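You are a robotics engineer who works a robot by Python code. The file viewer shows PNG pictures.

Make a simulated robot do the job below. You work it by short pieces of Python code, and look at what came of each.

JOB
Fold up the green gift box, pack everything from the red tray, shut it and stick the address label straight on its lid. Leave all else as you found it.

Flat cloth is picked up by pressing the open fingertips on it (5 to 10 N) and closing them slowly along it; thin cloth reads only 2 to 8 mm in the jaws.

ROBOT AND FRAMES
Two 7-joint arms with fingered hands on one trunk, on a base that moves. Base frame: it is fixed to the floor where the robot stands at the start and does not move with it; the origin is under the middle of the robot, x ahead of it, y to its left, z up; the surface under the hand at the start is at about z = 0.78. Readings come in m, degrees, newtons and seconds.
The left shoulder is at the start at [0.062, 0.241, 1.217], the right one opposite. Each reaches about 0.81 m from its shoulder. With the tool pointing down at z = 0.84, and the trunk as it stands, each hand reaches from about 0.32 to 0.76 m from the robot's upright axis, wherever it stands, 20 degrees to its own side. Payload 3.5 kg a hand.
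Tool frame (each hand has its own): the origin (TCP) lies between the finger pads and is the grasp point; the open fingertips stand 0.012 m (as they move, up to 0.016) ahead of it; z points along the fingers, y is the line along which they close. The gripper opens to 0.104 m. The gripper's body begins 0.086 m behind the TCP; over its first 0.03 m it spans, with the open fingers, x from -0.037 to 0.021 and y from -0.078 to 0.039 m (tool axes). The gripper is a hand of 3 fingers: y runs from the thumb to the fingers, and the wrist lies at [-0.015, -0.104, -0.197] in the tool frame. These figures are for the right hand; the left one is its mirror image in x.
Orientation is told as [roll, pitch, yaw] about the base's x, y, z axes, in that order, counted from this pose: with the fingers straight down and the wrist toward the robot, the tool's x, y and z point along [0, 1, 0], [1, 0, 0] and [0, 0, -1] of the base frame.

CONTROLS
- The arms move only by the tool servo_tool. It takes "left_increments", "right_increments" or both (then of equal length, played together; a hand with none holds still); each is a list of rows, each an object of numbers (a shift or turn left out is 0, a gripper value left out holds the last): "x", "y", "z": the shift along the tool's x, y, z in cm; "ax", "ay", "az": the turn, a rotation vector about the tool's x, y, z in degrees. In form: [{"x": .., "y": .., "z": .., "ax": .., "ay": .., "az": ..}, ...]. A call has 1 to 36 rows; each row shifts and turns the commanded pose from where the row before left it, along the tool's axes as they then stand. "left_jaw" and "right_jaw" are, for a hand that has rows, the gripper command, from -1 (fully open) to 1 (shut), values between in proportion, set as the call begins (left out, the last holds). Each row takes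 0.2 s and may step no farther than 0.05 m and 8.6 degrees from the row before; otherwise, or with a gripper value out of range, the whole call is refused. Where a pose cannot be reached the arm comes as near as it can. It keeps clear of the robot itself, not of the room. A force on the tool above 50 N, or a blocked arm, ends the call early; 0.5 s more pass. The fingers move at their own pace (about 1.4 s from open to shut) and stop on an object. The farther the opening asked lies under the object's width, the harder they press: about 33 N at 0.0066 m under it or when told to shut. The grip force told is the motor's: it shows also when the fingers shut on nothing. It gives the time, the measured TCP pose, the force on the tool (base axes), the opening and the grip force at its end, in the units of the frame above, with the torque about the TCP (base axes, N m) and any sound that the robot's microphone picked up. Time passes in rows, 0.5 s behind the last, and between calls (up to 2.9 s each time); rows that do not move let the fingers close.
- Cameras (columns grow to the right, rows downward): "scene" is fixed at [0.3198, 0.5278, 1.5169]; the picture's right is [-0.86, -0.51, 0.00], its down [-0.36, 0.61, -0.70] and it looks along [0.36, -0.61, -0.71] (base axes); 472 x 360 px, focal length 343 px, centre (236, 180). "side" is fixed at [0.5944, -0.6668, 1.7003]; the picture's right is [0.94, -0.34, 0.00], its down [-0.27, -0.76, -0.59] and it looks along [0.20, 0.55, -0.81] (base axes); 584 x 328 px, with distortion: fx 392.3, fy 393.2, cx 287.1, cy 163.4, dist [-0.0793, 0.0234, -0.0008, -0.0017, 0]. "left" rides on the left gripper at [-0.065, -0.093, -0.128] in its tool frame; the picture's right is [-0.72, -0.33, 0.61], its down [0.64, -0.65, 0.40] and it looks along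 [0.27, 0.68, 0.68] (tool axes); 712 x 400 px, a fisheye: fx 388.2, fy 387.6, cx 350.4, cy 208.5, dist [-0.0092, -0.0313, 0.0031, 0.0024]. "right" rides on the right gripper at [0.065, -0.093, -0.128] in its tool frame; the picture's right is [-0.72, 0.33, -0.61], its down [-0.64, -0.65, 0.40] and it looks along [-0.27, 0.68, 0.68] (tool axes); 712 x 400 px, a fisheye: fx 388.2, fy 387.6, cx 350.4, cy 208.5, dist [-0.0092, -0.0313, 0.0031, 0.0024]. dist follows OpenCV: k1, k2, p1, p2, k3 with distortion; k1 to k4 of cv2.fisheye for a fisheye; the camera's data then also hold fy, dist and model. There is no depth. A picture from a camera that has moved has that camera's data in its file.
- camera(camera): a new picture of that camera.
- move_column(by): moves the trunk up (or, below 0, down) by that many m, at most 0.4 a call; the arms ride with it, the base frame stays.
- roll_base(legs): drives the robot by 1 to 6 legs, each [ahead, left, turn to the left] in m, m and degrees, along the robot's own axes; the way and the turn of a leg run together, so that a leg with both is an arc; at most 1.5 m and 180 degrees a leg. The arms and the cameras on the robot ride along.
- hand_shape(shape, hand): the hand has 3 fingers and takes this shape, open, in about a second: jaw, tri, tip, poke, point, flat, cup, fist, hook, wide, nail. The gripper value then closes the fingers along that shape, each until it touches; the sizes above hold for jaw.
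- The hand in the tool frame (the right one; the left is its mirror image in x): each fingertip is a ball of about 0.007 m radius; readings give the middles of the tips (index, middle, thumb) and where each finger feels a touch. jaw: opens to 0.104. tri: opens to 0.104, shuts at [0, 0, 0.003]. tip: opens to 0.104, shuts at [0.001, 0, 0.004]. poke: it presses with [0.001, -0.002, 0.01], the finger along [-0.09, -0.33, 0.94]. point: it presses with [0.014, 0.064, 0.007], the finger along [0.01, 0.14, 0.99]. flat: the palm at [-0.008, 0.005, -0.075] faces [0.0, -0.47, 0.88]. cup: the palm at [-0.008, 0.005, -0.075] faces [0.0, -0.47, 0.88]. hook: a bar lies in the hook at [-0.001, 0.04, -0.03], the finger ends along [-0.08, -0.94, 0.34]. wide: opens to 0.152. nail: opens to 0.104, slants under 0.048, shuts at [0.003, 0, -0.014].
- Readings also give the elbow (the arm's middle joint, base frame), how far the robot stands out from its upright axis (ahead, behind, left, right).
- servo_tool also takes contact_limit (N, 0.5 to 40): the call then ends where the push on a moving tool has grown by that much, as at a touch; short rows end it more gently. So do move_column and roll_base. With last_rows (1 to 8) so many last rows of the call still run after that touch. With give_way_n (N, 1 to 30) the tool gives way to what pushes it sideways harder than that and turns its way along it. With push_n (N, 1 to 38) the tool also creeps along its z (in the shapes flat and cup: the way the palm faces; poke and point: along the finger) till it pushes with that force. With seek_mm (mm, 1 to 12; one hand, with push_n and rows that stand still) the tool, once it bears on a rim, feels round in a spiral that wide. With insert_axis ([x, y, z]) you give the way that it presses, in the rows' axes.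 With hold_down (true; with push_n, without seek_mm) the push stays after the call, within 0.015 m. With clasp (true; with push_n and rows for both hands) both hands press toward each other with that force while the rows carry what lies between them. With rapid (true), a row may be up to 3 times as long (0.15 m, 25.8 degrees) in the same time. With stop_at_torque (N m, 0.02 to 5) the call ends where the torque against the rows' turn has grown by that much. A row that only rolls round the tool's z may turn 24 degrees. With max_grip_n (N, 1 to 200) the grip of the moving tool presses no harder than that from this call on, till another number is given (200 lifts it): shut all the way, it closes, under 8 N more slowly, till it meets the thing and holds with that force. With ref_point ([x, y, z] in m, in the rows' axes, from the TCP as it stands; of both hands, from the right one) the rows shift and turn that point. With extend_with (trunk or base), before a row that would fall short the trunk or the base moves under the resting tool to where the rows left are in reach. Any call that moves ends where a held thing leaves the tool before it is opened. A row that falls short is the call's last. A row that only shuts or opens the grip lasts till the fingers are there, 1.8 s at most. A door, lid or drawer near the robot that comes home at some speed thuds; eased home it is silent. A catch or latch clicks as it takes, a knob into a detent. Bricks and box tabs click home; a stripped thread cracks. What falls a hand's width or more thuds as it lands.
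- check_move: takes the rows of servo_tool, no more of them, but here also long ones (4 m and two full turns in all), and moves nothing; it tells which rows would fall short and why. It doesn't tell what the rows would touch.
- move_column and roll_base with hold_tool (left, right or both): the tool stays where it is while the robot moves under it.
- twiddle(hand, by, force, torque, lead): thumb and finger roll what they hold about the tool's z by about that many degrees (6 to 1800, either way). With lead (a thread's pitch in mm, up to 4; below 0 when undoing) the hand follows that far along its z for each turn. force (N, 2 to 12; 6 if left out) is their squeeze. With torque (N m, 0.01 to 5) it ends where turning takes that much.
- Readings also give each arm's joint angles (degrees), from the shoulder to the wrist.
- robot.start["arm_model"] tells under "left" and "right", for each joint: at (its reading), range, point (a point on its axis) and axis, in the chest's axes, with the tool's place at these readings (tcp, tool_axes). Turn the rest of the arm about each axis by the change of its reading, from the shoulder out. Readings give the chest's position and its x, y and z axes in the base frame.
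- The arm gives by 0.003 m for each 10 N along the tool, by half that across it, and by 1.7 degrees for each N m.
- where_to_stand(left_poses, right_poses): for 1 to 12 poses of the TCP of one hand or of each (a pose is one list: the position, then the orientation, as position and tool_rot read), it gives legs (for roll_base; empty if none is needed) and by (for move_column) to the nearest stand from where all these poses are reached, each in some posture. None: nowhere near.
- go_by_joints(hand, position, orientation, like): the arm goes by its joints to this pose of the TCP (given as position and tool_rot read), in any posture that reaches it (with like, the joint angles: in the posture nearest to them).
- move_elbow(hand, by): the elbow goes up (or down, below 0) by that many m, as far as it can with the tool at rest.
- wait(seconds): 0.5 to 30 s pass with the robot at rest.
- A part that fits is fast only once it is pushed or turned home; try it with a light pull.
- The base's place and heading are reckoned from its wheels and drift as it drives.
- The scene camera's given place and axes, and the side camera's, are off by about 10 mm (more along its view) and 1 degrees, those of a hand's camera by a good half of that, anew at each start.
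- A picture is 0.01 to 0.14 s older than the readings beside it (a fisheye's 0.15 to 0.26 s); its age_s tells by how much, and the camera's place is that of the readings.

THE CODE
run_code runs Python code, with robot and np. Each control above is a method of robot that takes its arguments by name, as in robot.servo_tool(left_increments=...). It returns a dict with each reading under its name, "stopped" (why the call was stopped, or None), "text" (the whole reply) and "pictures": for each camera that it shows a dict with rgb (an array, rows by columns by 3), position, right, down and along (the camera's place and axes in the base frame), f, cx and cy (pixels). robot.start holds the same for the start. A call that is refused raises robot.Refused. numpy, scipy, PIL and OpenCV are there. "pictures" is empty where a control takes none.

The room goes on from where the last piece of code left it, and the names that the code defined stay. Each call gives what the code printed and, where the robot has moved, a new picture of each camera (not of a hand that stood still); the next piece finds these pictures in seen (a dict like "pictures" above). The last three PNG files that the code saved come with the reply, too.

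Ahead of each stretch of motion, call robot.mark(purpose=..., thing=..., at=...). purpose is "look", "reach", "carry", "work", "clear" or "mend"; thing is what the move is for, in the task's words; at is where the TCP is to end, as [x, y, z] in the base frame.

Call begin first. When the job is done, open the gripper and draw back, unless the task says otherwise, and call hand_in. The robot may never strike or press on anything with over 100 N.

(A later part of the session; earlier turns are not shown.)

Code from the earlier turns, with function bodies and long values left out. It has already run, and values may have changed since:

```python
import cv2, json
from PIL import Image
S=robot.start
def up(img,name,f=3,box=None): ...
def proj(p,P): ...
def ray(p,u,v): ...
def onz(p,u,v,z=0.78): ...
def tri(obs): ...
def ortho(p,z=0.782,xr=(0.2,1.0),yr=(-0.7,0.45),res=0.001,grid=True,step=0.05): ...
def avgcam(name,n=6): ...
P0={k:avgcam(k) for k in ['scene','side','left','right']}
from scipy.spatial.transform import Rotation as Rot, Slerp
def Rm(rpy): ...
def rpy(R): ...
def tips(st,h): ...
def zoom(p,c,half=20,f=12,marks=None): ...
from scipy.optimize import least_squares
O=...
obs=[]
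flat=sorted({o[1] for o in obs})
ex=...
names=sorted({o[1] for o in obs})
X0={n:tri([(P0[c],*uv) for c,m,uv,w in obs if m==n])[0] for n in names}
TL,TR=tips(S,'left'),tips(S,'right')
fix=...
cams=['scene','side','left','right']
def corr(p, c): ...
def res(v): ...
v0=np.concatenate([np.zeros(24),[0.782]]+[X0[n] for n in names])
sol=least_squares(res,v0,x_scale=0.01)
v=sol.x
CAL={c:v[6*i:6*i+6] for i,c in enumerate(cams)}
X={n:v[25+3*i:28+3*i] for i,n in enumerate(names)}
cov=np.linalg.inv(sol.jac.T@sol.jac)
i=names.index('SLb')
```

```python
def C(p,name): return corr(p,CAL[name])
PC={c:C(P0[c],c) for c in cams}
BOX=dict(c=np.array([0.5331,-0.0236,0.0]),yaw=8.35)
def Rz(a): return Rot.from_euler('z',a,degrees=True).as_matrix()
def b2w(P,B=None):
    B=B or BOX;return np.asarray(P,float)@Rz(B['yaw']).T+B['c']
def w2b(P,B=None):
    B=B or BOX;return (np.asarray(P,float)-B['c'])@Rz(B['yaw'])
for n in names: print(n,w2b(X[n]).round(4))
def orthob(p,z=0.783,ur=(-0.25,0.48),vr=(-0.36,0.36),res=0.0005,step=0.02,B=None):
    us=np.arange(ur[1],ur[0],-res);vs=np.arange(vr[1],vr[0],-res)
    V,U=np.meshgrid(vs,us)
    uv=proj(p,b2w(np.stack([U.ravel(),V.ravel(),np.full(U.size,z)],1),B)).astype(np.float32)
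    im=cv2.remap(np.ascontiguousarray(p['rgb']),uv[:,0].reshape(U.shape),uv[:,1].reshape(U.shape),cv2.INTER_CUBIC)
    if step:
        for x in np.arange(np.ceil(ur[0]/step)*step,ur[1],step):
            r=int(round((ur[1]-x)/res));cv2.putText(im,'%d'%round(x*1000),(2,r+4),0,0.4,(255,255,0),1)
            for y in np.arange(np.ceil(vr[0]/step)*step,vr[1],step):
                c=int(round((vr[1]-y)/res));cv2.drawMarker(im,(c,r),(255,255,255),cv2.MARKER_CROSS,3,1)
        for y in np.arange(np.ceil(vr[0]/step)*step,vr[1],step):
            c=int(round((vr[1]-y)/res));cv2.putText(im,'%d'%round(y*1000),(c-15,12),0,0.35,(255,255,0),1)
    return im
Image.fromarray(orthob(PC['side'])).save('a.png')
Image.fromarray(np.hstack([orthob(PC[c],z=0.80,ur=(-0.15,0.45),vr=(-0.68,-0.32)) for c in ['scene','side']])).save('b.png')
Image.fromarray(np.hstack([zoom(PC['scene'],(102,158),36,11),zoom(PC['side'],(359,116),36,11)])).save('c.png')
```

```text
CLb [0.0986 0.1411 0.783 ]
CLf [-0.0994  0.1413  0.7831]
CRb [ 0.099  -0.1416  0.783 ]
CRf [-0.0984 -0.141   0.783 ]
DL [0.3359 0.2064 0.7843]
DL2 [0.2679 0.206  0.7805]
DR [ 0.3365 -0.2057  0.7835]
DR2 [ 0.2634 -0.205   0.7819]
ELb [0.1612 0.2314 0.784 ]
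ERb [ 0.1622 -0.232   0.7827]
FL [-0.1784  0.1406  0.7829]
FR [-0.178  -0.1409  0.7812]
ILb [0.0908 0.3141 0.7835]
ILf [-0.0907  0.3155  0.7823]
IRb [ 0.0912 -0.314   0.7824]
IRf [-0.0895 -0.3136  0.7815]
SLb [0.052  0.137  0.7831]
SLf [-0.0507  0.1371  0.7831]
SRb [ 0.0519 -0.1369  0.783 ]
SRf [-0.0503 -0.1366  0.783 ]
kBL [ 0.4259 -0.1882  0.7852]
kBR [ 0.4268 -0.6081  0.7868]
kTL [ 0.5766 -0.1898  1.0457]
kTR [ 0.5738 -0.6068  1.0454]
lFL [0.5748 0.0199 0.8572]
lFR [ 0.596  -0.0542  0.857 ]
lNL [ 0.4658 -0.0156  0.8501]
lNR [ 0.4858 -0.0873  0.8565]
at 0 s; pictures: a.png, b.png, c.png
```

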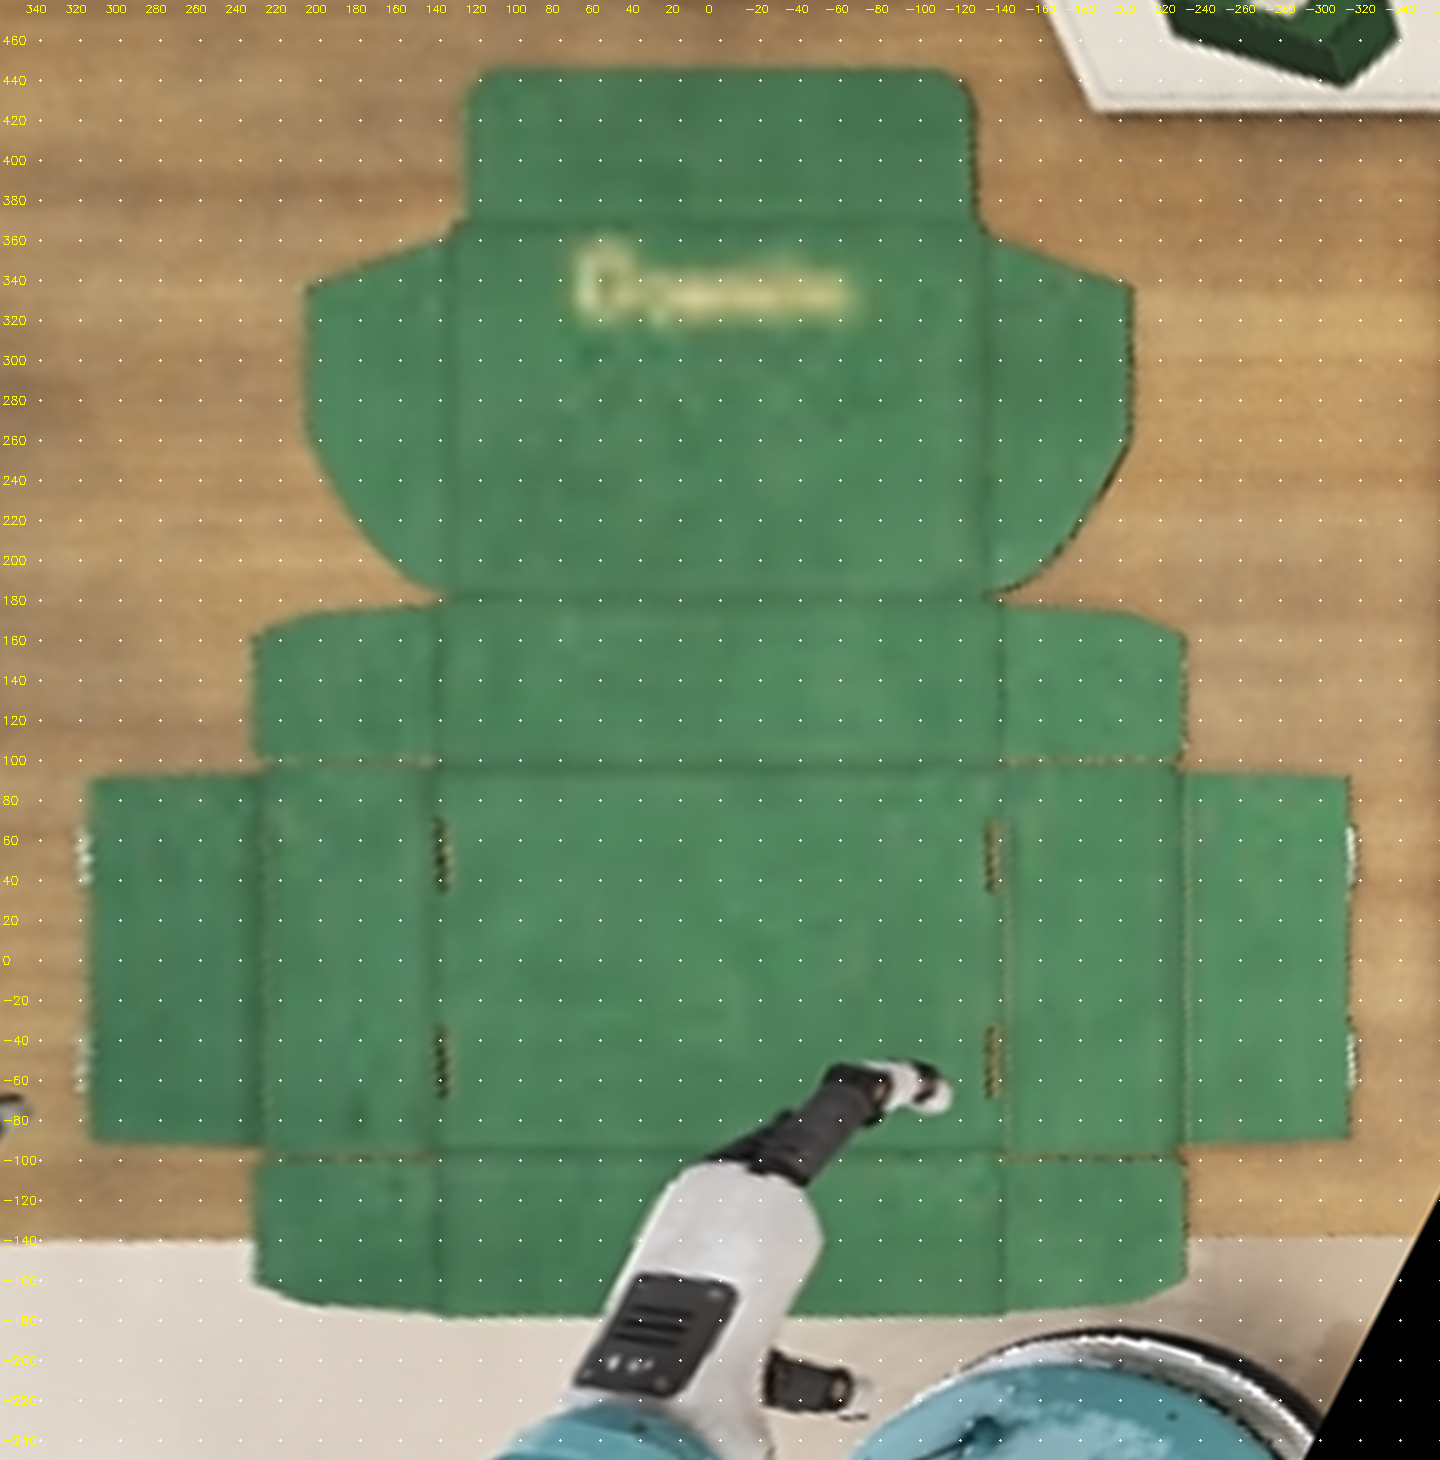

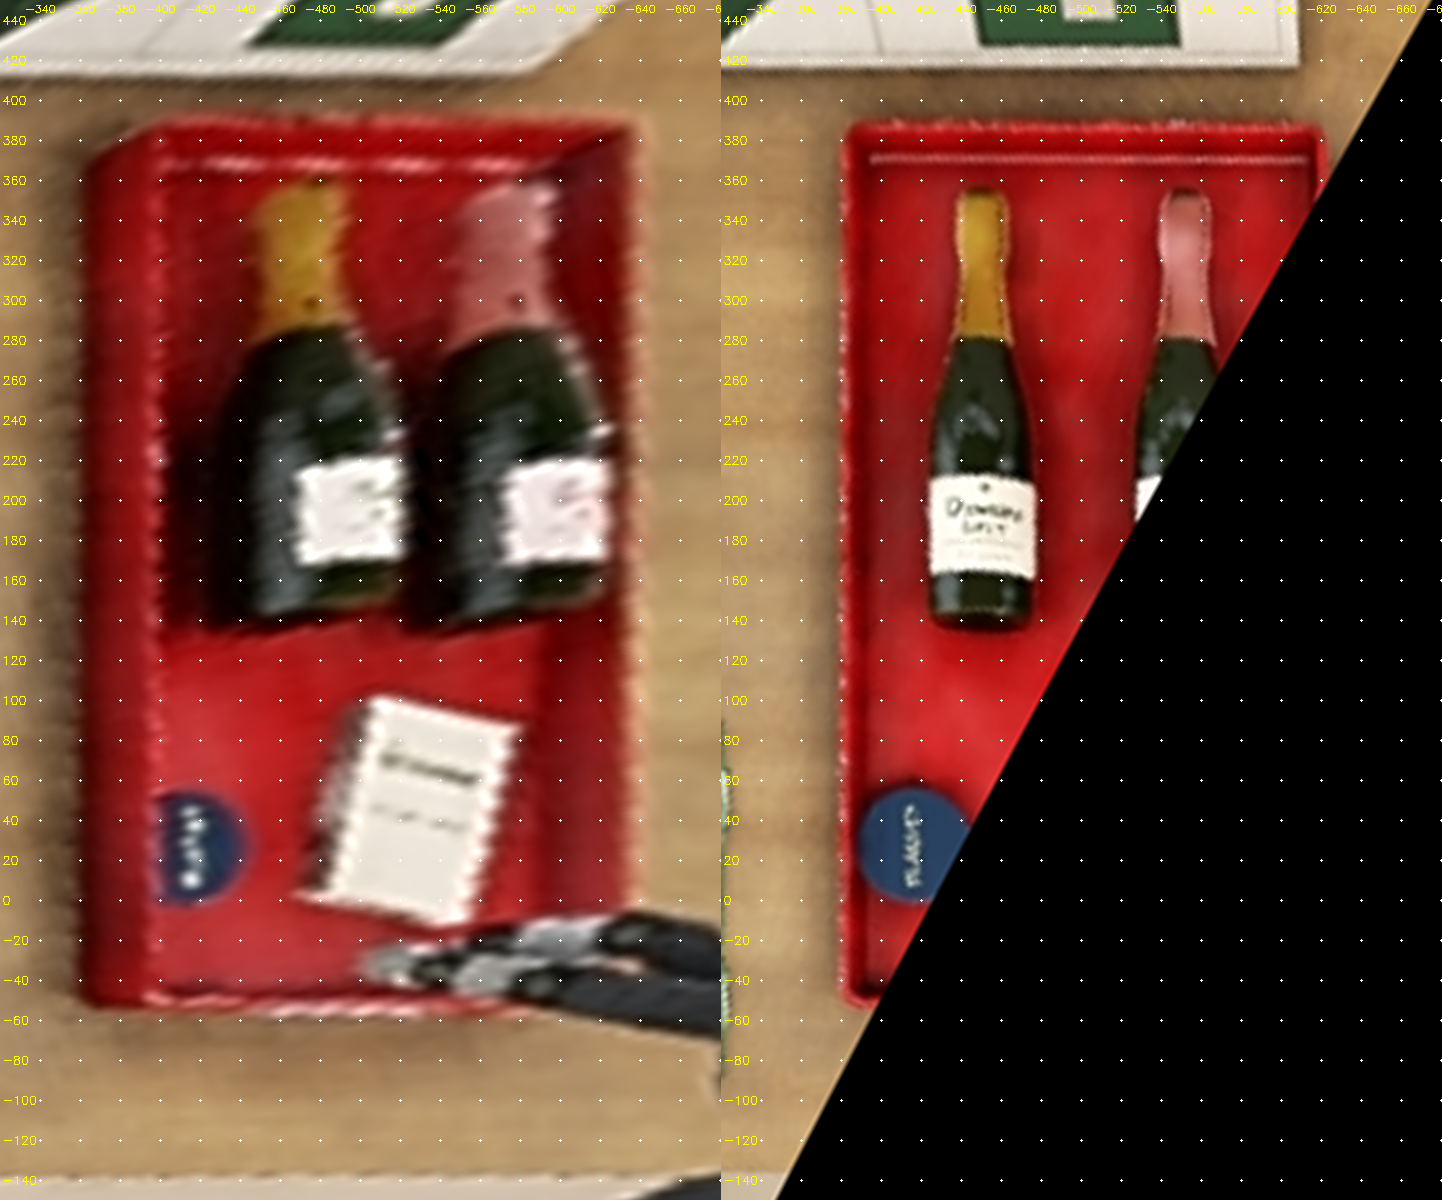

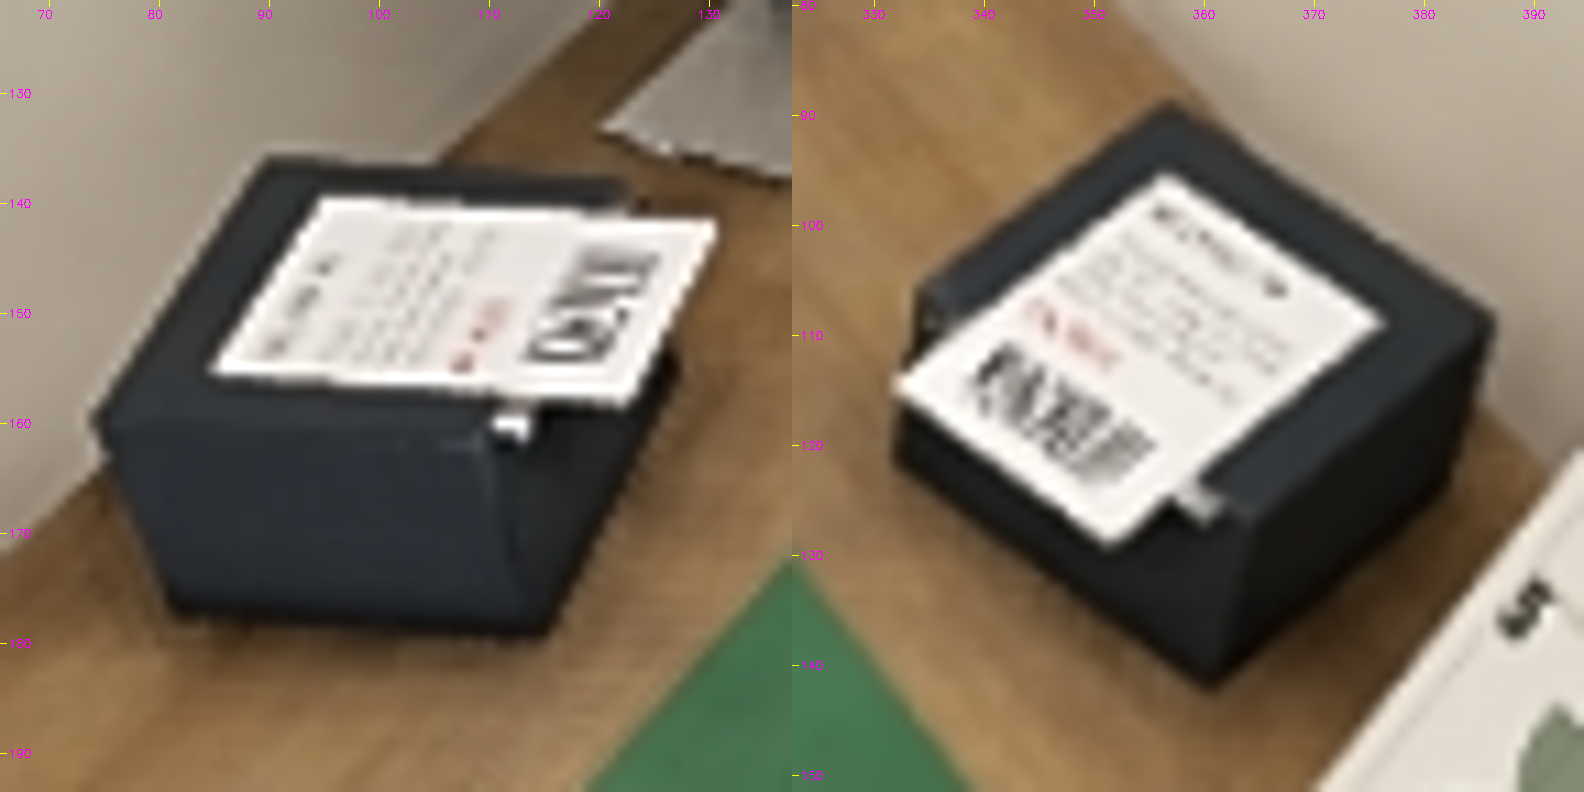

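```python
def planeview(p,o,ex,ey,xr,yr,res=0.0005,step=0.02):
    xs=np.arange(xr[0],xr[1],res);ys=np.arange(yr[1],yr[0],-res)
    A,B=np.meshgrid(xs,ys)
    uv=proj(p,np.asarray(o)+A.reshape(-1,1)*np.asarray(ex)+B.reshape(-1,1)*np.asarray(ey)).astype(np.float32)
    im=cv2.remap(np.ascontiguousarray(p['rgb']),uv[:,0].reshape(A.shape),uv[:,1].reshape(A.shape),cv2.INTER_CUBIC)
    for x in np.arange(np.ceil(xr[0]/step)*step,xr[1],step):
        c=int(round((x-xr[0])/res));cv2.putText(im,'%d'%round(x*1000),(c-15,12),0,0.35,(255,0,255),1)
        for y in np.arange(np.ceil(yr[0]/step)*step,yr[1],step):
            r=int(round((yr[1]-y)/res));cv2.drawMarker(im,(c,r),(255,255,0),cv2.MARKER_CROSS,3,1)
    for y in np.arange(np.ceil(yr[0]/step)*step,yr[1],step):
        r=int(round((yr[1]-y)/res));cv2.putText(im,'%d'%round(y*1000),(2,r+4),0,0.35,(255,0,255),1)
    return im
def handview(p,st,h,xr=(-0.28,0.12),yr=(-0.04,0.34),res=0.0005):
    R=Rm(st[h+'_tool_rot']);return planeview(p,st[h+'_position'],R[:,1],-R[:,2],xr,yr,res)
Image.fromarray(np.hstack([handview(PC['side'],S,'left'),handview(PC['scene'],S,'right')])).save('a.png')
Image.fromarray(np.hstack([handview(PC['scene'],S,'left'),handview(PC['side'],S,'right')])).save('b.png')
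print(S['text'])
# table far edge, base
for uv in [(906/3,80/3),(1700/3,940/3),(300/3,275/3)]: print(w2b(onz(PC['side'],*uv,0.781)).round(3))
for uv in [(604/3,148/3),(1,700/3),(1075/3,228/3)]: print(w2b(onz(PC['scene'],*uv,0.781)).round(3))
for z in (0.05,0.15,0.25): print(onz(PC['side'],428/3,880/3,z).round(3))
```

```text
t: 0.0
left_position: [0.378, 0.1648, 0.9341]
left_tool_rot: [-0.1, 0.2, 0.0]
left_contact_force: [-0.6, -0.9, -0.4]
left_wrist_torque: [0.02, 0.03, 0.04]
left_grip_width: 0.104
left_gripper_force: 0.0
left_shape: jaw
left_fingertips: [[-0.0062, 0.0573, 0.0028], [0.0111, 0.0587, 0.0034], [0.0004, -0.0599, 0.0018]]
left_joint angles: [11.8, 7.5, -20.4, 143.8, -4.9, -111.4, 19.4]
left_elbow: [0.1171, 0.269, 0.9216]
right_position: [0.4487, -0.2503, 1.0008]
right_tool_rot: [0.0, 0.0, -0.1]
right_contact_force: [-0.5, 0.1, -0.2]
right_wrist_torque: [0.01, -0.01, 0.01]
right_grip_width: 0.1038
right_gripper_force: 0.0
right_shape: jaw
right_fingertips: [[0.0066, 0.0579, 0.0034], [-0.0112, 0.059, 0.004], [0.0001, -0.0587, 0.0019]]
right_joint angles: [30.9, 22.6, -6.6, 133.2, 22.5, -115.1, 22.0]
right_elbow: [0.2014, -0.3508, 0.9741]
trunk travel left (down, up): [-0.314, 0.441]
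robot x, y, heading: [0.0017, 0.0023, 0.1]
stands out: [0.525, 0.24, 0.334, 0.418]
chest position: [0.0428, 0.0002, 1.2187]
chest axes: [[0.9932, 0.0, -0.1167], [0.0, 1.0, 0.0], [0.1167, 0.0, 0.9932]]
[0.656 0.495 0.781]
[ 0.668 -0.758  0.781]
[-0.128  0.503  0.781]
[ 0.653 -0.932  0.781]
[0.652 0.295 0.781]
[-0.117 -0.933  0.781]
[0.205 0.024 0.05 ]
[ 0.229 -0.018  0.15 ]
[ 0.252 -0.06   0.25 ]
at 0 s; pictures: a.png, b.png
```

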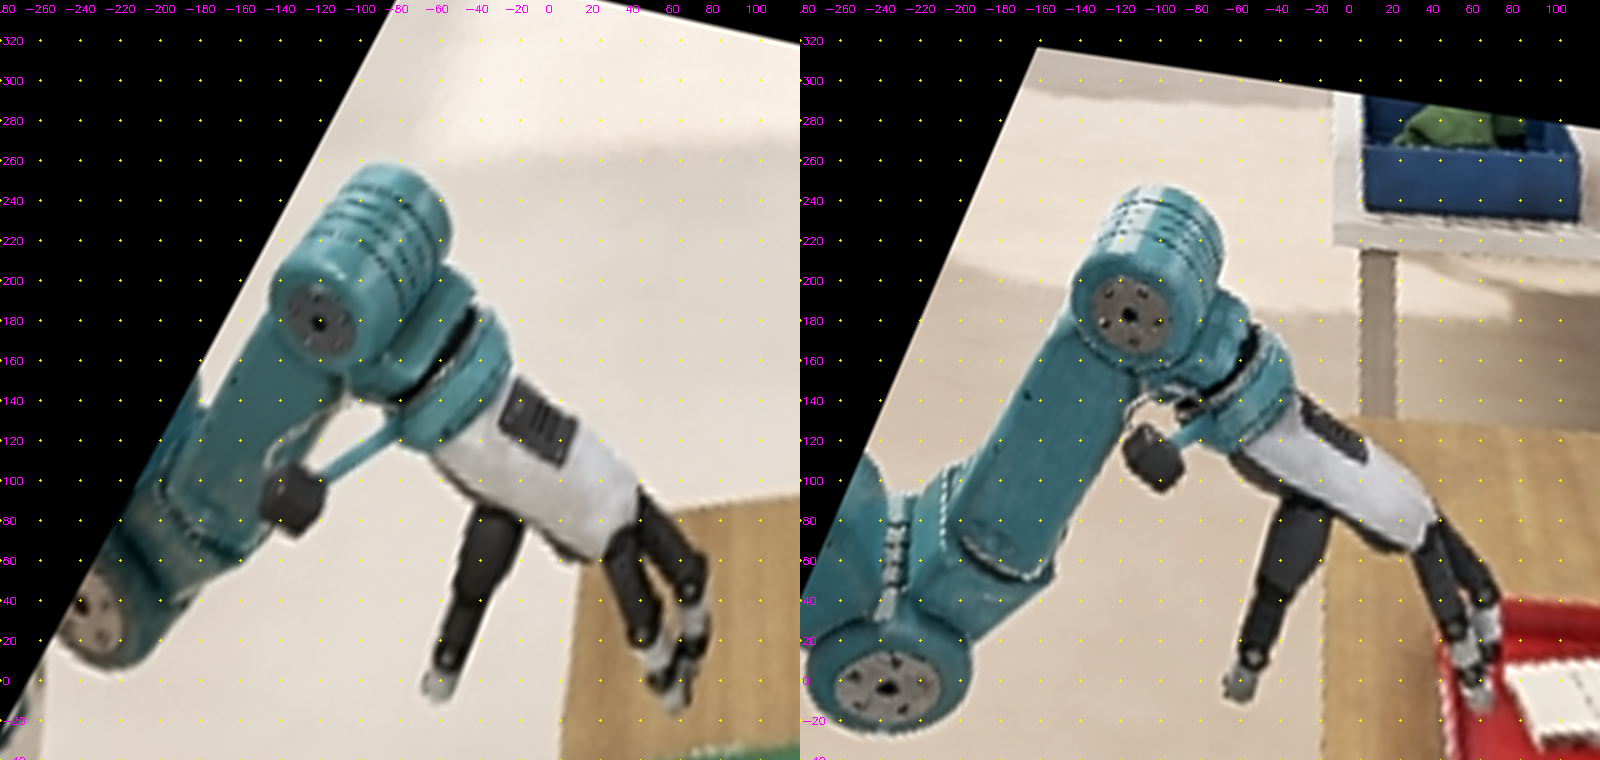

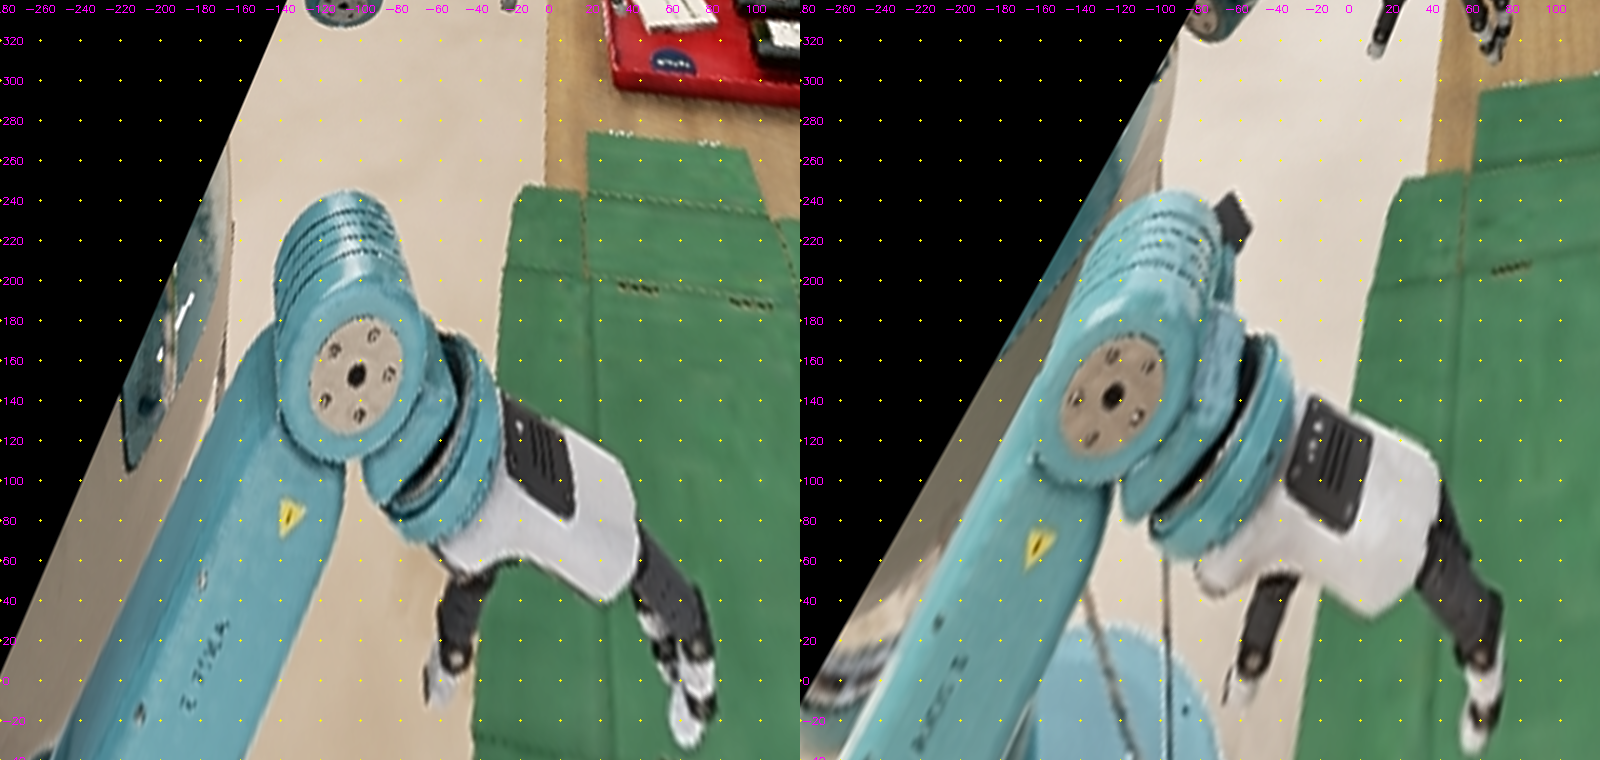

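```python
AM=S['arm_model']
def fk(h,q,chest):
    m=AM[h];R=np.eye(3);t=np.zeros(3);pts=[]
    for i in range(7):
        a=np.array(m['axis'][i]);p=np.array(m['point'][i]);pts.append(R@p+t)
        Ri=Rot.from_rotvec(a/np.linalg.norm(a)*np.radians(q[i]-m['at'][i])).as_matrix()
        t=R@(p-Ri@p)+t;R=R@Ri
    cp,cR=chest
    return cp+cR@(R@np.array(m['tcp'])+t),cR@R@np.array(m['tool_axes']).T,np.array(pts)@cR.T+cp
def chest_of(st): return np.array(st['chest position']),np.array(st['chest axes']).T
def ik(h,p,R,chest,q0=None,wq=0.002):
    rg=np.array(AM[h]['range']);q0=np.array(q0 if q0 is not None else AM[h]['at']);q0=np.clip(q0,rg[:,0]+1,rg[:,1]-1)
    mid=rg.mean(1);hw=(rg[:,1]-rg[:,0])/2
    def r(q):
        a,B,_=fk(h,q,chest)
        return np.concatenate([(a-p)*100,Rot.from_matrix(B@R.T).as_rotvec()*20,wq*(q-q0)*0.3,0.05*((q-mid)/hw)**5])
    s=least_squares(r,q0,bounds=(rg[:,0],rg[:,1]));a,B,pts=fk(h,s.x,chest)
    return s.x,np.linalg.norm(a-p),np.degrees(Rot.from_matrix(B@R.T).magnitude()),pts
def RB(yaw=0,pitch=0,roll=0,B=None):
    B=B or BOX;return Rm([roll,pitch,yaw+B['yaw']])
ZT=0.781;ZB=0.783
tipF=np.array([0,0.105,-0.02])
B1=dict(c=b2w([-0.099,0,0]),yaw=8.35)
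tests=[('left','holdA',b2w([0.015,0.06,0.794]),RB(-15)),
('left','holdB',b2w([-0.019,0.06,0.794],B1),RB(0)),
('left','tip',b2w([-0.022,0.06,0.80],B1),RB(0,-14)),
('right','frontstart',b2w([-0.2,-0.07,0.765])-RB(35)@tipF,RB(35)),
('right','frontstart60',b2w([-0.2,-0.07,0.765])-RB(55)@tipF,RB(55)),
('right','frontend',b2w([-0.06,-0.07,0.845])-RB(35)@tipF,RB(35)),
('right','lidin',b2w([0.215,-0.11,0.79],B1)-RB(80,-12)@tipF,RB(80,-12)),
('right','lidout',b2w([0.215,-0.23,0.79],B1)-RB(80,-12)@tipF,RB(80,-12)),
('right','lidup',b2w([0.03,-0.11,0.89],B1)-RB(100,-5)@tipF,RB(100,-5)),
('right','flap',b2w([-0.075,-0.33,0.765],B1)-RB(60)@tipF,RB(60)),
('right','squeeze',b2w([0,-0.14,0.82],B1),RB(90)),
('left','flap',b2w([-0.075,0.33,0.765],B1)-RB(-60)@tipF,RB(-60)),
('left','squeeze',b2w([0,0.14,0.82],B1),RB(-90)),
]
for dz in (0,0.1,0.18,0.26):
    ch=(np.array([0.03,0,1.2187+dz]),np.eye(3)) if dz>0 else chest_of(S)
    print('dz',dz)
    for h,n,p,R in tests:
        q,e,a,pts=ik(h,p,R,ch);print('  ',h,n,p.round(2),q.round(0),round(e,3),round(a,1),'elbow',pts[3].round(2),'wrist',pts[5].round(2))
```

```text
dz 0
   left holdA [0.54 0.04 0.79] [ 30.  -1. -33.  84.  -5. -71.  29.] 0.0 0.0 elbow [0.21 0.22 0.95] wrist [0.44 0.07 0.99]
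   left holdB [0.41 0.02 0.79] [ 12.  -2. -44. 106. -27. -87.  48.] 0.0 0.0 elbow [0.11 0.21 0.92] wrist [0.3  0.02 0.99]
   left tip [0.4  0.02 0.8 ] [  7.   1. -51. 107. -42. -79.  58.] 0.0 0.0 elbow [0.08 0.23 0.91] wrist [0.25 0.01 0.97]
   right frontstart [ 0.27 -0.19  0.74] [-20.  43. -21. 127.  28. -46.  -6.] 0.0 0.0 elbow [-0.02 -0.44  1.  ] wrist [ 0.2  -0.28  0.94]
   right frontstart60 [ 0.3  -0.22  0.74] [-14.  31.  -6. 118.  54. -66. -51.] 0.0 0.0 elbow [-0.   -0.39  0.96] wrist [ 0.26 -0.32  0.94]
   right frontend [ 0.41 -0.17  0.82] [  9.  27. -16. 120.  38. -75. -14.] 0.0 0.0 elbow [ 0.1  -0.37  0.95] wrist [ 0.34 -0.26  1.02]
   right lidin [ 0.66 -0.21  0.75] [  65.   12.  -39.   11.   92.  -64. -112.] 0.051 14.6 elbow [ 0.33 -0.29  1.08] wrist [ 0.58 -0.33  0.95]
   right lidout [ 0.68 -0.33  0.75] [  66.   21.  -39.   11.   93.  -65. -118.] 0.072 20.7 elbow [ 0.32 -0.33  1.09] wrist [ 0.56 -0.42  0.97]
   right lidup [ 0.51 -0.24  0.86] [  54.   24.  -23.   55.   75. -104.  -97.] 0.0 0.0 elbow [ 0.29 -0.35  1.04] wrist [ 0.57 -0.35  1.05]
   right flap [ 0.37 -0.47  0.74] [ 12.  37.  19.  66.  69. -91. -98.] 0.0 0.0 elbow [ 0.11 -0.43  0.98] wrist [ 0.35 -0.58  0.94]
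   right squeeze [ 0.46 -0.18  0.82] [ 34.  23. -22.  84.  67. -95. -75.] 0.0 0.0 elbow [ 0.22 -0.35  0.98] wrist [ 0.49 -0.28  1.02]
   left flap [0.25 0.36 0.74] [-23.  15.  32. 113.  63. -82. -75.] 0.0 0.0 elbow [-0.06  0.33  0.95] wrist [0.19 0.45 0.94]
   left squeeze [0.41 0.1  0.82] [ 22.  16. -21. 103.  51. -89. -51.] 0.0 0.0 elbow [0.17 0.31 0.94] wrist [0.41 0.21 1.02]
dz 0.1
   left holdA [0.54 0.04 0.79] [ 26.  -4. -35.  57.  -8. -49.  34.] 0.0 0.0 elbow [0.2  0.2  1.06] wrist [0.44 0.07 0.99]
   left holdB [0.41 0.02 0.79] [  6.  -2. -45.  84. -28. -68.  59.] 0.0 0.0 elbow [0.1  0.21 1.02] wrist [0.3  0.02 0.99]
   left tip [0.4  0.02 0.8 ] [  3.   2. -53.  85. -45. -64.  74.] 0.0 0.0 elbow [0.08 0.23 1.02] wrist [0.25 0.01 0.97]
   right frontstart [ 0.27 -0.19  0.74] [-15.  41. -37. 103.  27. -29.  -6.] 0.0 0.0 elbow [ 0.01 -0.42  1.08] wrist [ 0.2  -0.28  0.94]
   right frontstart60 [ 0.3  -0.22  0.74] [-15.  24. -11.  93.  56. -55. -67.] 0.0 0.0 elbow [ 0.01 -0.36  1.04] wrist [ 0.26 -0.32  0.94]
   right frontend [ 0.41 -0.17  0.82] [  1.  25. -21. 100.  37. -57. -24.] 0.0 0.0 elbow [ 0.08 -0.36  1.04] wrist [ 0.34 -0.26  1.02]
   right lidin [ 0.66 -0.21  0.75] [  51.   11.  -49.   11.  103.  -49. -118.] 0.09 21.9 elbow [ 0.3  -0.28  1.15] wrist [ 0.52 -0.31  0.99]
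   right lidout [ 0.68 -0.33  0.75] [  50.   17.  -19.   11.   76.  -54. -124.] 0.111 27.3 elbow [ 0.29 -0.32  1.15] wrist [ 0.52 -0.39  1.  ]
   right lidup [ 0.51 -0.24  0.86] [  57.   12.   -8.   11.   50.  -90. -125.] 0.004 1.4 elbow [ 0.31 -0.3   1.18] wrist [ 0.56 -0.35  1.05]
   right flap [ 0.37 -0.47  0.74] [  32.   33.   17.   12.   55.  -75. -129.] 0.001 0.2 elbow [ 0.2  -0.41  1.12] wrist [ 0.34 -0.57  0.94]
   right squeeze [ 0.46 -0.18  0.82] [ 28.  13. -17.  60.  56. -86. -94.] 0.0 0.0 elbow [ 0.21 -0.3   1.07] wrist [ 0.49 -0.28  1.02]
   left flap [0.25 0.36 0.74] [-22.  13.  27.  89.  60. -71. -90.] 0.0 0.0 elbow [-0.03  0.32  1.04] wrist [0.19 0.45 0.94]
   left squeeze [0.41 0.1  0.82] [ 13.   9. -18.  82.  47. -77. -68.] 0.0 0.0 elbow [0.15 0.28 1.03] wrist [0.41 0.21 1.02]
dz 0.18
   left holdA [0.54 0.04 0.79] [ 38. -14. -31.  11. -25. -19.  50.] 0.005 0.5 elbow [0.25 0.15 1.19] wrist [0.43 0.07 0.99]
   left holdB [0.41 0.02 0.79] [ 10.  -4. -46.  61. -33. -53.  71.] 0.0 0.0 elbow [0.12 0.2  1.11] wrist [0.3  0.02 0.99]
   left tip [0.4  0.02 0.8 ] [  9.  -2. -58.  60. -51. -55.  93.] 0.0 0.0 elbow [0.11 0.21 1.1 ] wrist [0.25 0.01 0.97]
   right frontstart [ 0.27 -0.19  0.74] [ -3.  37. -53.  79.  25. -13.  -1.] 0.0 0.0 elbow [ 0.05 -0.4   1.14] wrist [ 0.2  -0.28  0.94]
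   right frontstart60 [ 0.3  -0.22  0.74] [ -8.  14.  -6.  69.  59. -50. -88.] 0.0 0.0 elbow [ 0.04 -0.31  1.1 ] wrist [ 0.26 -0.32  0.94]
   right frontend [ 0.41 -0.17  0.82] [  3.  21. -25.  82.  41. -43. -34.] 0.0 0.0 elbow [ 0.09 -0.34  1.11] wrist [ 0.34 -0.26  1.02]
   right lidin [ 0.66 -0.21  0.75] [  44.    7.  -22.   11.   79.  -43. -123.] 0.127 26.3 elbow [ 0.28 -0.27  1.2 ] wrist [ 0.49 -0.29  1.02]
   right lidout [ 0.68 -0.33  0.75] [  45.   14.  -13.   11.   72.  -46. -128.] 0.147 31.2 elbow [ 0.28 -0.31  1.21] wrist [ 0.49 -0.37  1.03]
   right lidup [ 0.51 -0.24  0.86] [  50.   12.  -30.   11.   72.  -77. -129.] 0.023 7.1 elbow [ 0.3  -0.29  1.23] wrist [ 0.52 -0.34  1.07]
   right flap [ 0.37 -0.47  0.74] [  26.   31.   -7.   11.   83.  -59. -133.] 0.03 7.8 elbow [ 0.19 -0.39  1.18] wrist [ 0.32 -0.53  0.97]
   right squeeze [ 0.46 -0.18  0.82] [  38.    5.   -5.   22.   46.  -73. -117.] 0.0 0.0 elbow [ 0.26 -0.26  1.18] wrist [ 0.49 -0.28  1.02]
   left flap [0.25 0.36 0.74] [ -12.   12.   26.   64.   61.  -63. -107.] 0.0 0.0 elbow [0.01 0.32 1.11] wrist [0.19 0.45 0.94]
   left squeeze [0.41 0.1  0.82] [ 16.   4. -15.  61.  47. -66. -83.] 0.0 0.0 elbow [0.16 0.26 1.12] wrist [0.41 0.21 1.02]
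dz 0.26
   left holdA [0.54 0.04 0.79] [ 33. -12. -36.  11. -41. -13.  71.] 0.061 3.3 elbow [0.23 0.16 1.25] wrist [0.39 0.09 1.03]
   left holdB [0.41 0.02 0.79] [ 24. -18. -50.  11. -53. -31. 106.] 0.008 0.9 elbow [0.18 0.13 1.23] wrist [0.3  0.02 1.  ]
   left tip [0.4  0.02 0.8 ] [ 19. -18. -57.  11. -75. -39. 130.] 0.011 1.8 elbow [0.16 0.13 1.22] wrist [0.25 0.02 0.98]
   right frontstart [ 0.27 -0.19  0.74] [  -5.    1.    6.   44.   68.  -32. -107.] 0.0 0.0 elbow [ 0.05 -0.25  1.18] wrist [ 0.2  -0.28  0.94]
   right frontstart60 [ 0.3  -0.22  0.74] [  15.    5.   18.   14.   61.  -43. -133.] 0.0 0.0 elbow [ 0.16 -0.28  1.2 ] wrist [ 0.26 -0.32  0.94]
   right frontend [ 0.41 -0.17  0.82] [  8.  11. -18.  54.  52. -33. -61.] 0.0 0.0 elbow [ 0.12 -0.29  1.19] wrist [ 0.34 -0.26  1.02]
   right lidin [ 0.66 -0.21  0.75] [  39.    5.  -16.   11.   75.  -37. -128.] 0.173 29.8 elbow [ 0.26 -0.26  1.26] wrist [ 0.46 -0.28  1.06]
   right lidout [ 0.68 -0.33  0.75] [  40.   13.  -14.   11.   75.  -39. -132.] 0.192 34.4 elbow [ 0.26 -0.3   1.27] wrist [ 0.46 -0.35  1.08]
   right lidup [ 0.51 -0.24  0.86] [  44.   12.  -41.   11.   84.  -63. -133.] 0.049 13.5 elbow [ 0.27 -0.28  1.28] wrist [ 0.48 -0.32  1.1 ]
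   right flap [ 0.37 -0.47  0.74] [  22.   27.  -11.   11.   89.  -46. -137.] 0.07 15.0 elbow [ 0.18 -0.37  1.24] wrist [ 0.29 -0.49  1.01]
   right squeeze [ 0.46 -0.18  0.82] [  37.    5.  -32.   11.   75.  -54. -125.] 0.03 7.3 elbow [ 0.25 -0.25  1.25] wrist [ 0.44 -0.27  1.05]
   left flap [0.25 0.36 0.74] [  10.   18.   28.   11.   70.  -50. -140.] 0.007 1.6 elbow [0.12 0.35 1.2 ] wrist [0.19 0.44 0.95]
   left squeeze [0.41 0.1  0.82] [  33.   -4.    6.   11.   43.  -48. -115.] 0.004 0.9 elbow [0.24 0.22 1.24] wrist [0.41 0.2  1.02]
at 0 s; pictures: none, as the robot has not moved
```

```python
from scipy.interpolate import CubicHermiteSpline, PchipInterpolator
ST=dict(S)
def upd(r,show=True):
    global ST
    for k,v in r.items():
        if k not in('pictures',): ST[k]=v
    if show: rep(r)
    return r
KNOWN=set(S.keys())
def rep(r):
    print('t',r.get('t'),'stopped',r.get('stopped'))
    for h in('left','right'):
        if h+'_position' in r:
            e=np.array(r[h+'_tool_rot'],float);e[2]-=BOX['yaw']
            print(' ',h,'box',(w2b(r[h+'_position'])*1000).round(1),'rot',e.round(1),'F',(np.array(r[h+'_contact_force'])@Rz(BOX['yaw'])).round(1),'T',r[h+'_wrist_torque'],'w',r[h+'_grip_width'],r[h+'_gripper_force'],'q',np.round(r[h+'_joint angles']).astype(int).tolist())
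    for k in r:
        if k not in KNOWN: print('  ',k,':',r[k])
    ex=[l for l in r['text'].split('\n') if l.split(':')[0] not in r]
    if ex: print('  text:',ex)
def pose(h): return np.array(ST[h+'_position'],float),Rm(ST[h+'_tool_rot'])
def traj(start,keys):
    # keys: (p,R,nrows); monotone cubic through keys, at rest at both ends
    T=np.cumsum([0]+[k[2] for k in keys]);P=np.array([start[0]]+[k[0] for k in keys]);Rs=[start[1]]+[k[1] for k in keys]
    Rm_=Rs[len(Rs)//2];W=np.array([Rot.from_matrix(R@Rm_.T).as_rotvec() for R in Rs])
    Y=np.hstack([w2b(P),W])
    D=PchipInterpolator(T,Y).derivative()(T);D[0]*=0.4;D[-1]*=0.3
    if len(T)==2: pass
    Y=CubicHermiteSpline(T,Y,D)(np.arange(1,T[-1]+1))
    return [(b2w(y[:3]),Rot.from_rotvec(y[3:]).as_matrix()@Rm_) for y in Y]
def rows(start,ps,lim=True):
    p0,Rp=start;out=[]
    for p,R in ps:
        d=Rp.T@(p-p0)*100;w=np.degrees(Rot.from_matrix(Rp.T@R).as_rotvec())
        if lim: assert np.linalg.norm(d)<=4.99 and np.linalg.norm(w)<=8.58,('step too big',len(out),np.linalg.norm(d),np.linalg.norm(w))
        out.append(dict(zip(['x','y','z','ax','ay','az'],[round(float(a),4) for a in np.r_[d,w]])));p0,Rp=p,R
    return out
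def mkargs(L=None,R=None):
    a={};n=max(len(L or []),len(R or []))
    for h,ps in(('left',L),('right',R)):
        if ps: ps=list(ps)+[ps[-1]]*(n-len(ps));a[h+'_increments']=rows(pose(h),ps)
    return a
def chk(L=None,R=None):
    r=robot.check_move(**mkargs(L,R));print('check:',r['text']);return r
def run(L=None,R=None,**kw):
    return upd(robot.servo_tool(**mkargs(L,R),**kw))
def mark(p,t,at): robot.mark(purpose=p,thing=t,at=[round(float(x),4) for x in at])
def tb(h): return (w2b(tips(ST,h))*1000).round(1)
mark('reach','green gift box, front wall',b2w([-0.25,0.2,0.75]))
r=upd(robot.hand_shape(shape='flat',hand='left'))
print(ST['left_fingertips'])
pc={c:C(robot.camera(camera=c)['pictures'][c],c) for c in['scene','side']}
Image.fromarray(np.hstack([handview(pc['side'],ST,'left',xr=(-0.2,0.16),yr=(-0.06,0.28)),handview(pc['scene'],ST,'left',xr=(-0.2,0.16),yr=(-0.06,0.28))])).save('a.png')
```

```text
t 0.9 stopped None
  left box [-126.1  208.9  934.1] rot [-0.1  0.2 -8.4] F [1.  0.7 1.1] T [0.01, -0.02, 0.03] w 0.0 0.1 q [12, 8, -20, 144, -5, -111, 19]
  right box [-116.4 -211.9 1000.8] rot [ 0.   0.  -8.4] F [ 0.3 -0.8 -0.5] T [0.01, 0.01, -0.01] w 0.1038 0.1 q [31, 23, -7, 133, 22, -115, 22]
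[[-0.0117, 0.0949, -0.0218], [0.0117, 0.1047, -0.0177], [-0.0495, 0.0505, -0.0442]]
at 1 s; pictures: scene, left, side, a.png
```

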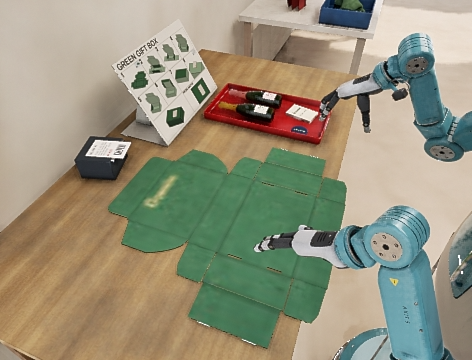

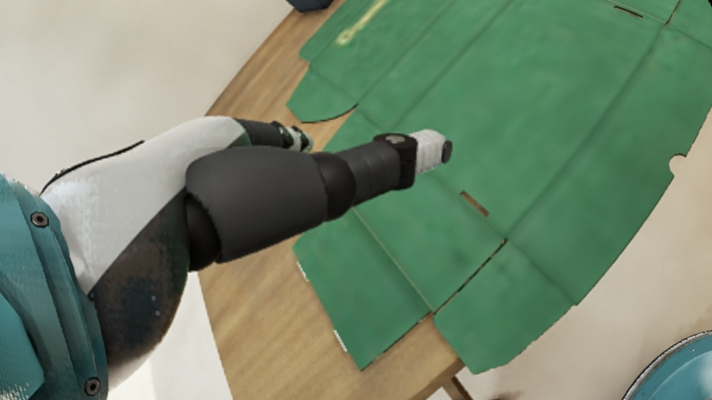

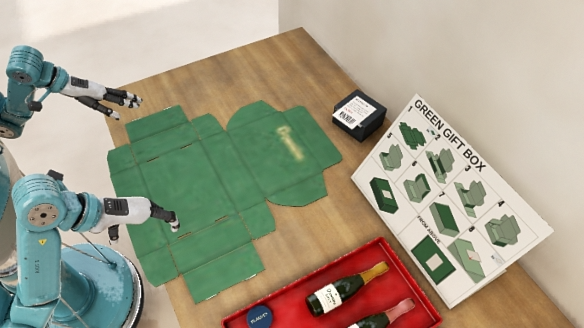

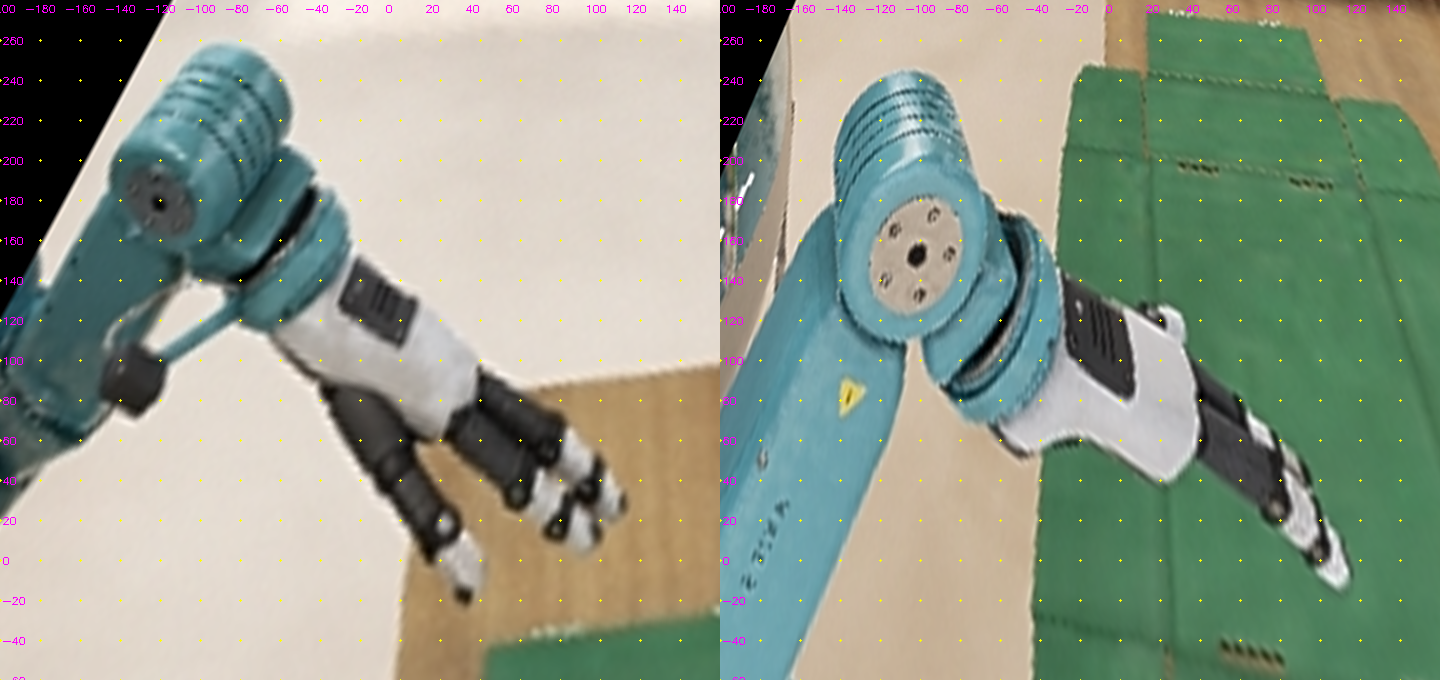

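```python
MID={'left':np.array([0.0117,0.1047,-0.0177]),'right':np.array([-0.0117,0.1047,-0.0177])}
def K(u,v,z,R,n,off=None):
    p=b2w(np.array([u,v,z])/1000.)
    if off is not None: p=p-R@off
    return (p,R,n)
def jawv(w): return float(np.clip(1-2*w/104.,-1,1))
RL=RB(-60,-10)
Lp=traj(pose('left'),[K(-190,150,860,RB(-42,-7),7,MID['left']),K(-205,122,800,RL,4,MID['left']),K(-200,120,760,RL,3,MID['left'])])
Rp=traj(pose('right'),[K(15,-70,860,RB(0),9),K(25,-60,806,RB(0),5)])
chk(Lp,Rp)
for p,R in Lp[::3]: print(ik('left',p,R,chest_of(ST))[3][[3,5]].round(3).tolist())
```

```text
check: left hand would fall short: row 1, 2, 3, 4, 5, 6 (row 1: joint 4 at its end (1 is at the shoulder); short by 0.019 m and 3.0 degrees; another posture of the arm reaches the last pose; with extend_with the robot looks for a place from which the rows are in reach)
left fingertips at the last pose, as now bent (base frame): [[0.292, 0.059, 0.763], [0.316, 0.065, 0.761], [0.234, 0.073, 0.777]]
right fingertips at the last pose, as now bent (base frame): [[0.622, -0.064, 0.803], [0.626, -0.081, 0.802], [0.508, -0.087, 0.804]]
[[0.285, 0.446, 1.201], [0.269, 0.178, 1.122]]
[[0.297, 0.428, 1.175], [0.217, 0.193, 1.046]]
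[[-0.05, 0.439, 1.018], [0.137, 0.233, 0.994]]
[[-0.003, 0.468, 1.027], [0.162, 0.253, 0.957]]
[[0.015, 0.461, 1.014], [0.172, 0.254, 0.909]]
at 1 s; pictures: scene, side
```

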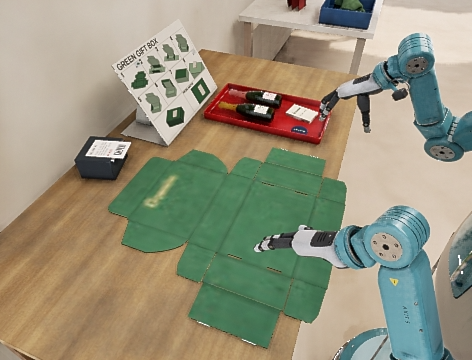

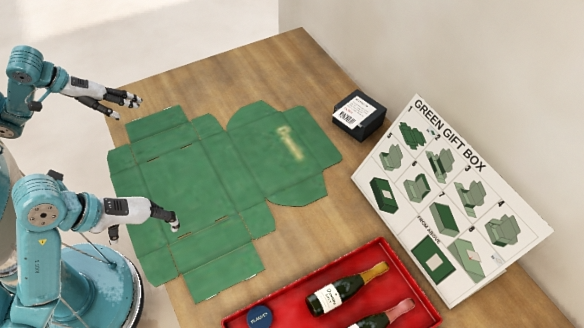

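```python
Lp=traj(pose('left'),[K(-70,175,865,RB(-30,-4),5,MID['left']),K(-198,124,810,RB(-57,-10),6,MID['left']),K(-202,120,760,RL,3,MID['left'])])
r=chk(Lp,Rp)
if 'fall short' not in r['text']:
    mark('reach','green gift box: base and front wall',Rp[-1][0])
    run(Lp,Rp,right_jaw=jawv(30));print(tb('left'),tb('right'))
```

```text
check: every row is in reach
left fingertips at the last pose, as now bent (base frame): [[0.29, 0.058, 0.763], [0.314, 0.064, 0.761], [0.232, 0.072, 0.777]]
right fingertips at the last pose, as now bent (base frame): [[0.622, -0.064, 0.803], [0.626, -0.081, 0.802], [0.508, -0.087, 0.804]]
t 4.2 stopped None
  left box [-261.5  199.4  723.5] rot [  0.3  -9.8 -59.8] F [ 0.1 -0.2  0.2] T [0.01, -0.01, -0.01] w 0.0 0.1 q [-19, 43, -33, 121, 24, -29, -10]
  right box [ 24.4 -58.7 807.5] rot [-0.1  0.3 -0. ] F [-0.1  0.1 -0.2] T [0.03, -0.01, -0.03] w 0.029 0.0 q [40, 11, -44, 82, 10, -69, 35]
   left joints allow a turn about the tool's z of : [260.0, -50.0]
   right joints allow a turn about the tool's z of : [90.0, -90.0]
[[-226.7  117.2  759.6]
 [-201.3  117.8  761.1]
 [-273.   137.2  779.5]] [[ 47.1 -52.5 803.5]
 [ 46.5 -70.8 803.2]
 [  1.3 -59.1 804.9]]
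at 4 s; pictures: scene, right, left, side
```

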